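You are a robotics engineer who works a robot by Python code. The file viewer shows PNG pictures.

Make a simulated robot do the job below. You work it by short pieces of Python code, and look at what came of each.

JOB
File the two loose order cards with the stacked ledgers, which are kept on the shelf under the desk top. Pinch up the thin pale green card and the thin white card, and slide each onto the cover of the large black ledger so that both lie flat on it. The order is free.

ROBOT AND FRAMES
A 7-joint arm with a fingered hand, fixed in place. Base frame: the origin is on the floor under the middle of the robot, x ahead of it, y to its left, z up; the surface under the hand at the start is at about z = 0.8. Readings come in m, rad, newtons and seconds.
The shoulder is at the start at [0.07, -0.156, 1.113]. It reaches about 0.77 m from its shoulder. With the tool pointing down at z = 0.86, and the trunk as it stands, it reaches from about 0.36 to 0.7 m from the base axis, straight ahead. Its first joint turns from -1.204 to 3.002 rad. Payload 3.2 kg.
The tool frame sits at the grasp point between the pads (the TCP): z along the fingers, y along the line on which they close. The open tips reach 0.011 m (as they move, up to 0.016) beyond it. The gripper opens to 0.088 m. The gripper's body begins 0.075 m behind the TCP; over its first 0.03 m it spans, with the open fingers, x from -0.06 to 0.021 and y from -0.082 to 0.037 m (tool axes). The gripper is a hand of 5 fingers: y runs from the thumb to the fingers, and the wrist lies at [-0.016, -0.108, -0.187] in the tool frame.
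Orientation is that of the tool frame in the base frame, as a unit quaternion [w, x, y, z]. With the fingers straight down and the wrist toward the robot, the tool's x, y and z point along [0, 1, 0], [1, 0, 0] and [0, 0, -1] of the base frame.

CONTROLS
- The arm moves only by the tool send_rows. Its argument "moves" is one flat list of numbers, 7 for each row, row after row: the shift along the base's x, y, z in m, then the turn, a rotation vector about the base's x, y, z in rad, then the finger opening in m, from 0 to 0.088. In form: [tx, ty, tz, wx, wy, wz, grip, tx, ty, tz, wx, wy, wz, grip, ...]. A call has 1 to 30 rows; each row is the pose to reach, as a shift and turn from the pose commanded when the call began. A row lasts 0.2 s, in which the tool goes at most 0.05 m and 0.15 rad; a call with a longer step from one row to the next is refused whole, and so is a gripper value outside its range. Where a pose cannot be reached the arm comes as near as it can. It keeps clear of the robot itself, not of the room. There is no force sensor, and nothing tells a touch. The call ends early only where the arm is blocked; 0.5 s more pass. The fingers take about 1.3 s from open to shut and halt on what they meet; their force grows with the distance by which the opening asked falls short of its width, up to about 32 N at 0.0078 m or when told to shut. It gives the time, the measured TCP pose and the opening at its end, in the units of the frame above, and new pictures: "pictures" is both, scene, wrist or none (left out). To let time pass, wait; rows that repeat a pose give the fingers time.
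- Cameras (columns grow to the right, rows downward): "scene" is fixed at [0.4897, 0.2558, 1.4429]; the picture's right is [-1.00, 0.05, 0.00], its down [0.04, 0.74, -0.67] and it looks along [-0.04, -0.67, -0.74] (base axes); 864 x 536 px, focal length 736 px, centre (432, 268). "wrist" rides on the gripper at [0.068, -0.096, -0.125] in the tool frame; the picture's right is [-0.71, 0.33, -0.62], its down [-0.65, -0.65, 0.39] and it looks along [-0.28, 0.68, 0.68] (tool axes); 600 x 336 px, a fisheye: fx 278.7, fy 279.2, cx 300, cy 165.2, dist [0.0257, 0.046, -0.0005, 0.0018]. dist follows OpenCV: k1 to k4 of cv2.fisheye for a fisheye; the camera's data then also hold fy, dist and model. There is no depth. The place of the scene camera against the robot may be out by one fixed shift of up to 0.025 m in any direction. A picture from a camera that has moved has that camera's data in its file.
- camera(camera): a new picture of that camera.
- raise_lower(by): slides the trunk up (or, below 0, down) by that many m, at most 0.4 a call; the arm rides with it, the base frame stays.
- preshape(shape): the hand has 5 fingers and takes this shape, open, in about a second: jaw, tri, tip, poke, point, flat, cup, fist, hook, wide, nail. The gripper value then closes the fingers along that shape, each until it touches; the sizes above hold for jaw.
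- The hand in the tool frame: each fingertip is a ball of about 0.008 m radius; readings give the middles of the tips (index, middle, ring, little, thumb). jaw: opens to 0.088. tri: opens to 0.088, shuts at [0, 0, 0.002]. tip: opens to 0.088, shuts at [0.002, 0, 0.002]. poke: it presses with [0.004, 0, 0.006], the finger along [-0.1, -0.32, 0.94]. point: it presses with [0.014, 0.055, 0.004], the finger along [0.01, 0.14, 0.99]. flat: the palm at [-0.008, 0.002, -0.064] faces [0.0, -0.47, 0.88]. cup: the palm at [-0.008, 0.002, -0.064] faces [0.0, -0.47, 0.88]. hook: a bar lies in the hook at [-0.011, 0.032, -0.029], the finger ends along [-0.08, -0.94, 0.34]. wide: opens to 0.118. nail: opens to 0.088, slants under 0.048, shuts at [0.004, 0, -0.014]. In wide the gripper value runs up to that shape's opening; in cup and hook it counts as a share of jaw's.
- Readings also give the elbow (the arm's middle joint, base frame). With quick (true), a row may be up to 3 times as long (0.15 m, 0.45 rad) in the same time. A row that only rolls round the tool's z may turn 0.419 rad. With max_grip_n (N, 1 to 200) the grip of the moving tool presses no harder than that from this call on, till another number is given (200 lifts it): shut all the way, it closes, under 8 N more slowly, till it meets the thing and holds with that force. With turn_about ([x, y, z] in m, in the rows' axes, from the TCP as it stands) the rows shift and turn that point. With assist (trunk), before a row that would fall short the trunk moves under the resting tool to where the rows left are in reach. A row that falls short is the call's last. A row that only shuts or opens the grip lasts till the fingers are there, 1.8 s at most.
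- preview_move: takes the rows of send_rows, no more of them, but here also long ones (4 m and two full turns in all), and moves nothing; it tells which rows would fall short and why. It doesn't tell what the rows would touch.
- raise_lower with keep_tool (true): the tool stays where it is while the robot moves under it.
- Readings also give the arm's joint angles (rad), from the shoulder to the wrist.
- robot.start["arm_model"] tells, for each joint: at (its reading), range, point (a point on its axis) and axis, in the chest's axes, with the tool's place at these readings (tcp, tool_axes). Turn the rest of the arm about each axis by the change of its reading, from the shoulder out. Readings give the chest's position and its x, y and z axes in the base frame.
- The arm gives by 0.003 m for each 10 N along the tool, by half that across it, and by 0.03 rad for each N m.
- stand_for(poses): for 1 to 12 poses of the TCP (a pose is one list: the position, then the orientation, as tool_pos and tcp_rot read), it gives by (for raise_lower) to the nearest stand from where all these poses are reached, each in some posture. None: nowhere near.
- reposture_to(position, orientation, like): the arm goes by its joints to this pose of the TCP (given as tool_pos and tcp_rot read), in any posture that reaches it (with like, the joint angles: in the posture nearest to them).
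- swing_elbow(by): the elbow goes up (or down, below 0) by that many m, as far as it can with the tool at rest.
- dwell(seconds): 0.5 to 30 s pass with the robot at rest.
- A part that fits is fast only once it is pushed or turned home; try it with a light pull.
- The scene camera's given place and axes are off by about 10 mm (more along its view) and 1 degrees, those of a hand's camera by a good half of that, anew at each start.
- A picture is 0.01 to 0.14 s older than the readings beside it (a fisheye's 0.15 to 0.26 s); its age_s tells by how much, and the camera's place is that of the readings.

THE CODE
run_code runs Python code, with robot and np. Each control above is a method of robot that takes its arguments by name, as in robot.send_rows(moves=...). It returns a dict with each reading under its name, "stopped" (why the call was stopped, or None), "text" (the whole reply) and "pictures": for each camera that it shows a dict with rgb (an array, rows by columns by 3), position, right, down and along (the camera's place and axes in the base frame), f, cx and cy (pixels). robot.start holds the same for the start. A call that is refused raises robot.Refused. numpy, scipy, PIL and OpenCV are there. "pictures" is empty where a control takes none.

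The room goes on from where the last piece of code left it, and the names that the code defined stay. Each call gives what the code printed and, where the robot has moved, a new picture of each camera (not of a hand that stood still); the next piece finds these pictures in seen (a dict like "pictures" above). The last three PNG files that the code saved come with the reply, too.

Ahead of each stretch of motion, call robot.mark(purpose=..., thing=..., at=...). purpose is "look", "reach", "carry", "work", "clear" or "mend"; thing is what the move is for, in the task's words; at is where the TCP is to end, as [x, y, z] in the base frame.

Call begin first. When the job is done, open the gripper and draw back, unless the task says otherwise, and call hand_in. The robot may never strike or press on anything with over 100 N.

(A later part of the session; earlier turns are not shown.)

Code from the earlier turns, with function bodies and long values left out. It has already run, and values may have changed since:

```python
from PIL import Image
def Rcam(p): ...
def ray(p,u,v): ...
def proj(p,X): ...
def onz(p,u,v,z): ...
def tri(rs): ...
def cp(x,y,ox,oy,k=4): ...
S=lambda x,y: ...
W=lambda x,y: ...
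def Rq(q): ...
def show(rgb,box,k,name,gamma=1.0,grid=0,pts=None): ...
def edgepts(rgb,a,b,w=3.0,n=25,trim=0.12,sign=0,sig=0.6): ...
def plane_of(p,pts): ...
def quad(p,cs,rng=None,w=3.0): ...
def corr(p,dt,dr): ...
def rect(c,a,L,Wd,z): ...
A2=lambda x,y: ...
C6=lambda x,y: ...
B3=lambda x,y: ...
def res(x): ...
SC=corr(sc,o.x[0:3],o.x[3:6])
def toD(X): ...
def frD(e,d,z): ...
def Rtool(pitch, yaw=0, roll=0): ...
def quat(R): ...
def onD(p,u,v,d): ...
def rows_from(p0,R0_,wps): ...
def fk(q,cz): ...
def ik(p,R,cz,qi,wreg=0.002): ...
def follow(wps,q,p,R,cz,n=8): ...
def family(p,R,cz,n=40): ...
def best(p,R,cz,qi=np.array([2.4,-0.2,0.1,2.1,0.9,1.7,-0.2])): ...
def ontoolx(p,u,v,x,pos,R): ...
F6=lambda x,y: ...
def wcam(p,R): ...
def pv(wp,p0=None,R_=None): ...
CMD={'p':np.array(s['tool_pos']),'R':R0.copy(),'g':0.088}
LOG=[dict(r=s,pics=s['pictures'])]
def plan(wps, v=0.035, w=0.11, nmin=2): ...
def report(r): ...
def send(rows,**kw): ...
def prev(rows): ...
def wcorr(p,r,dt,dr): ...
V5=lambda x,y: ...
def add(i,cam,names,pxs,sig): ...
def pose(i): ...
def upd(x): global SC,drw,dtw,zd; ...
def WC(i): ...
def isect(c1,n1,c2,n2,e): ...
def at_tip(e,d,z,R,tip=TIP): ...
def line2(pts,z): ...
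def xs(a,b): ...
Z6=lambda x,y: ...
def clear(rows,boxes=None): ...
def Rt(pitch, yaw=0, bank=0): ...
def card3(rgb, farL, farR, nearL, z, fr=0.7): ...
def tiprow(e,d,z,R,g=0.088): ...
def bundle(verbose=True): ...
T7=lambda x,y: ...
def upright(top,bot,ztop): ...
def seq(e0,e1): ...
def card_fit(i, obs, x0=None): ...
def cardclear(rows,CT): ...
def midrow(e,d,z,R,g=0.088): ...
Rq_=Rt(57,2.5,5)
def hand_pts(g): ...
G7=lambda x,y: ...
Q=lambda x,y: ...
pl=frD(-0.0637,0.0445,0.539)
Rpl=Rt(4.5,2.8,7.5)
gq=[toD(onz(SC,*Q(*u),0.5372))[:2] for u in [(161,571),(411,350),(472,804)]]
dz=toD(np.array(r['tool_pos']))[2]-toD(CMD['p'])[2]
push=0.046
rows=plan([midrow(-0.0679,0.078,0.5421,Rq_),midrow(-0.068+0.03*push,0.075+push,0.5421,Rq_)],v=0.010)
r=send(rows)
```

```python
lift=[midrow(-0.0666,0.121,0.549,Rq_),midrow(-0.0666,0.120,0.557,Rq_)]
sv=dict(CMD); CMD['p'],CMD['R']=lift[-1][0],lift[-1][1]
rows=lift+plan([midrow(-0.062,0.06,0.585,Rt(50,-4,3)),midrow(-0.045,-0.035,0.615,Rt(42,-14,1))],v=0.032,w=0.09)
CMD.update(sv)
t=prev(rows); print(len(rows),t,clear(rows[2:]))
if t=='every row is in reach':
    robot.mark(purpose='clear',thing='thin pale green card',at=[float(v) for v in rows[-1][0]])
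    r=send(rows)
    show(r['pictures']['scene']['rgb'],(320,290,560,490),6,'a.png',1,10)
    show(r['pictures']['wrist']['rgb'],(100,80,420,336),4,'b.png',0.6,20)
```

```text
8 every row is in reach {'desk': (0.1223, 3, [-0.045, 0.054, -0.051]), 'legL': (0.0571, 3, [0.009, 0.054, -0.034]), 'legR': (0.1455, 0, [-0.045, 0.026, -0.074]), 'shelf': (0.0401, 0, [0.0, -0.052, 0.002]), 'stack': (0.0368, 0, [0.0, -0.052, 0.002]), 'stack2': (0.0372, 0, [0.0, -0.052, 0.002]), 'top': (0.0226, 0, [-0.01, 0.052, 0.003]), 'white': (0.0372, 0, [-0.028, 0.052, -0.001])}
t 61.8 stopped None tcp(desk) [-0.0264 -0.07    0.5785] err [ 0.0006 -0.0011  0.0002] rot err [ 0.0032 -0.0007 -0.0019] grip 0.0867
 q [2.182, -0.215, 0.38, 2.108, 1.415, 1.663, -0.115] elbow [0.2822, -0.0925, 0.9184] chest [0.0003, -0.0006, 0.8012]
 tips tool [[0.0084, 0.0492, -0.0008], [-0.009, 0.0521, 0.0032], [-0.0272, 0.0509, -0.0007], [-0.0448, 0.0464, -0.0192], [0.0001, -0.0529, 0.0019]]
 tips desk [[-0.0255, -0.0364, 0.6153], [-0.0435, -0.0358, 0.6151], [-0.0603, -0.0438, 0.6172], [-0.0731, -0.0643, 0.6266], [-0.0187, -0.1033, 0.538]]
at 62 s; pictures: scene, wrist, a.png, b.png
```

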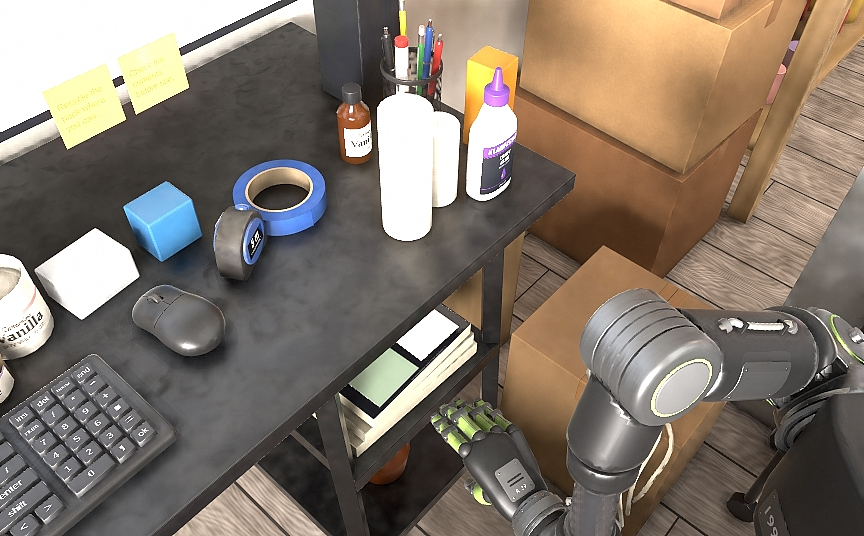

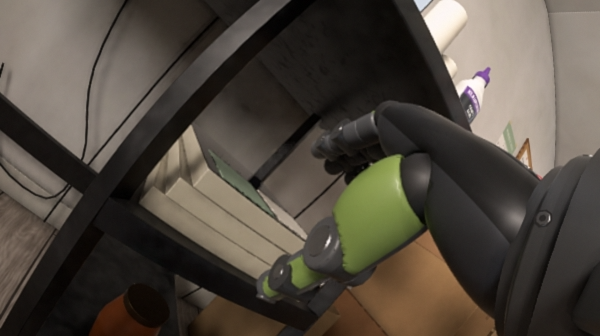

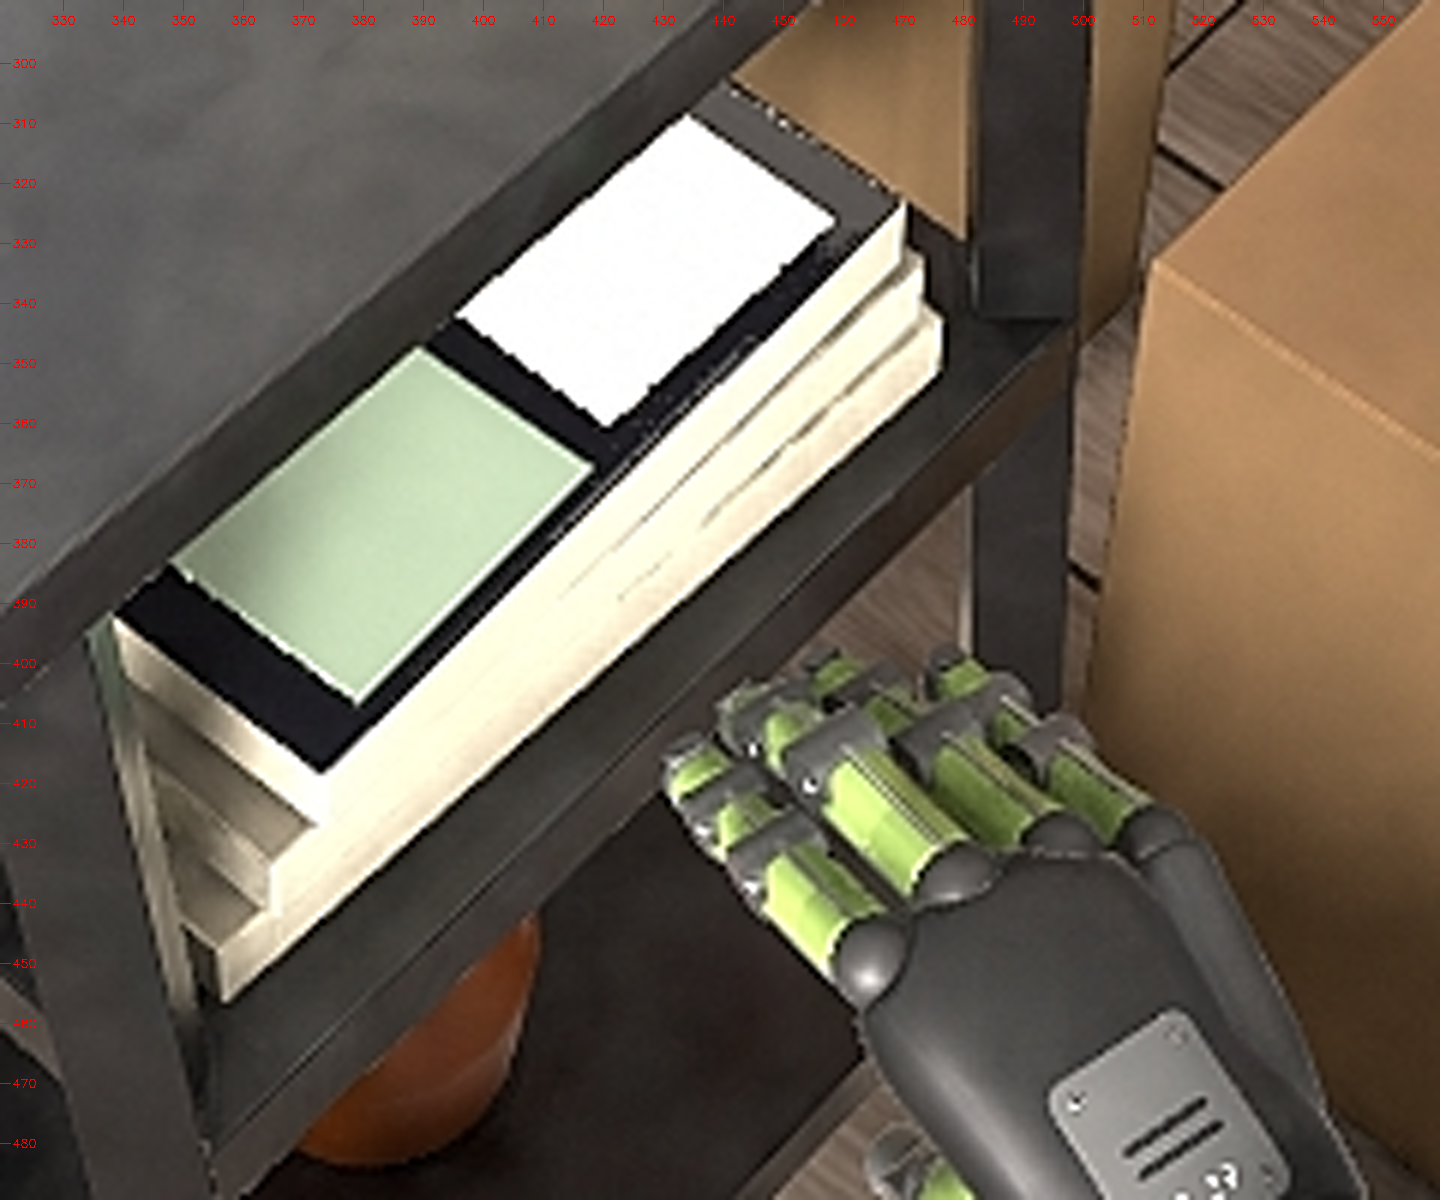

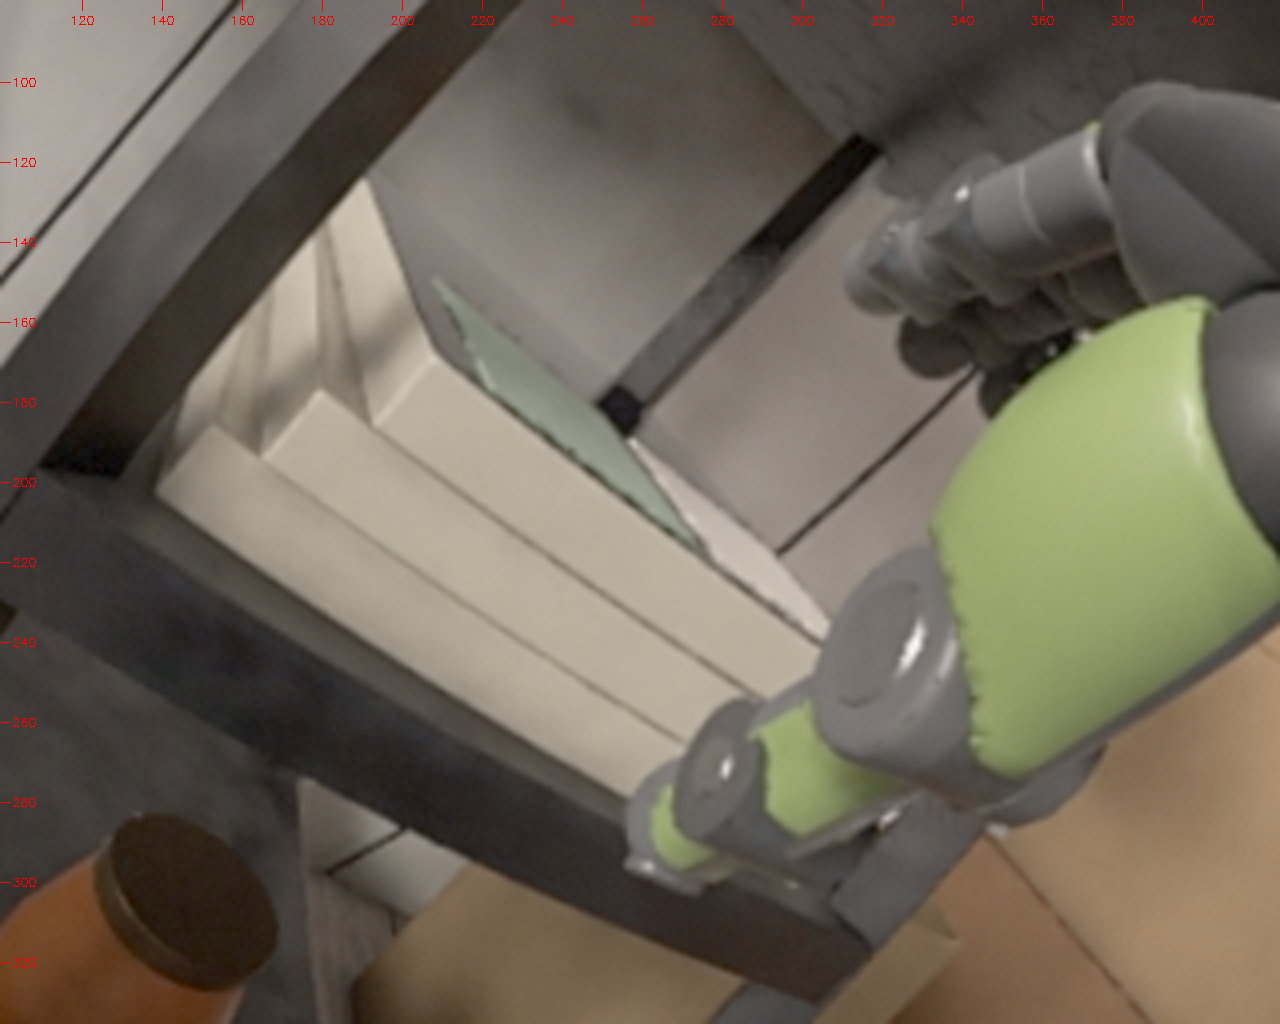

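```python
FL=toD(onz(SC,*Q(322,774),0.5357))[:2]; FR=toD(onz(SC,*Q(905,201),0.5357))[:2]
v=(FL-FR)/np.linalg.norm(FL-FR); u=np.array([-v[1],v[0]]); print('ledger',FL,FR)
for nm,px in [('green nearL',(357,707)),('green nearR',(595,467)),('green side L',(172,562)),('green side R',(417,345)),('white nearL',(607,428)),('white nearR',(837,220)),('white side R',(688,113))]:
    P=toD(onz(SC,*Q(*px),0.5372))[:2]; print(nm,'from front',round((P-FR)@u,4),'from right',round((P-FR)@v,4),'from left',round((FL-P)@v,4))
a=robot.camera(camera='scene')['pictures']['scene']['rgb']
Image.fromarray(((a.astype(float)+LOG[1]['pics']['scene']['rgb'])/2).astype(np.uint8)).resize((1728,1072),Image.LANCZOS).save('a.png')
```

```text
ledger [-0.0038  0.0586] [-0.2233  0.0676]
green nearL from front 0.0052 from right 0.202 from left 0.0177
green nearR from front 0.0067 from right 0.1148 from left 0.1049
green side L from front 0.066 from right 0.2012 from left 0.0185
green side R from front 0.0642 from right 0.1158 from left 0.1039
white nearL from front 0.0119 from right 0.1042 from left 0.1155
white nearR from front 0.0088 from right 0.0171 from left 0.2026
white side R from front 0.0602 from right 0.0149 from left 0.2048
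at 62 s; pictures: a.png
```

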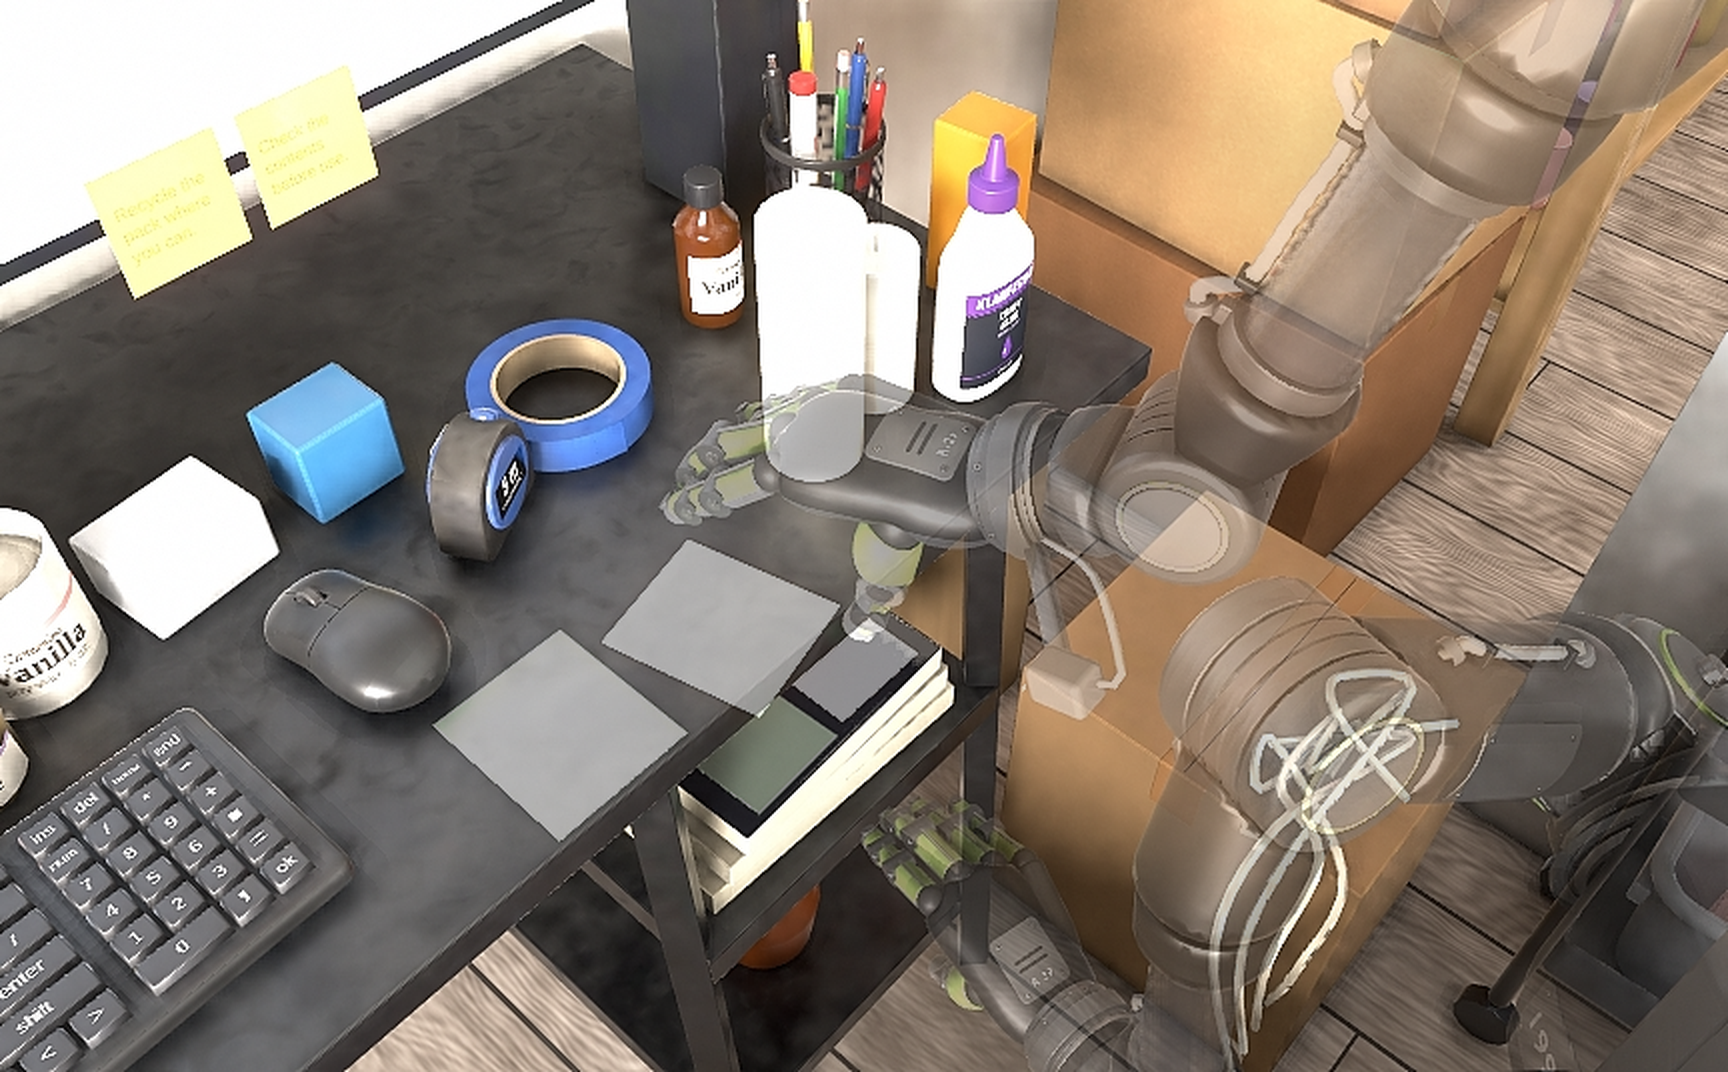

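Request:
hand_in()

```text
Handed in.
```

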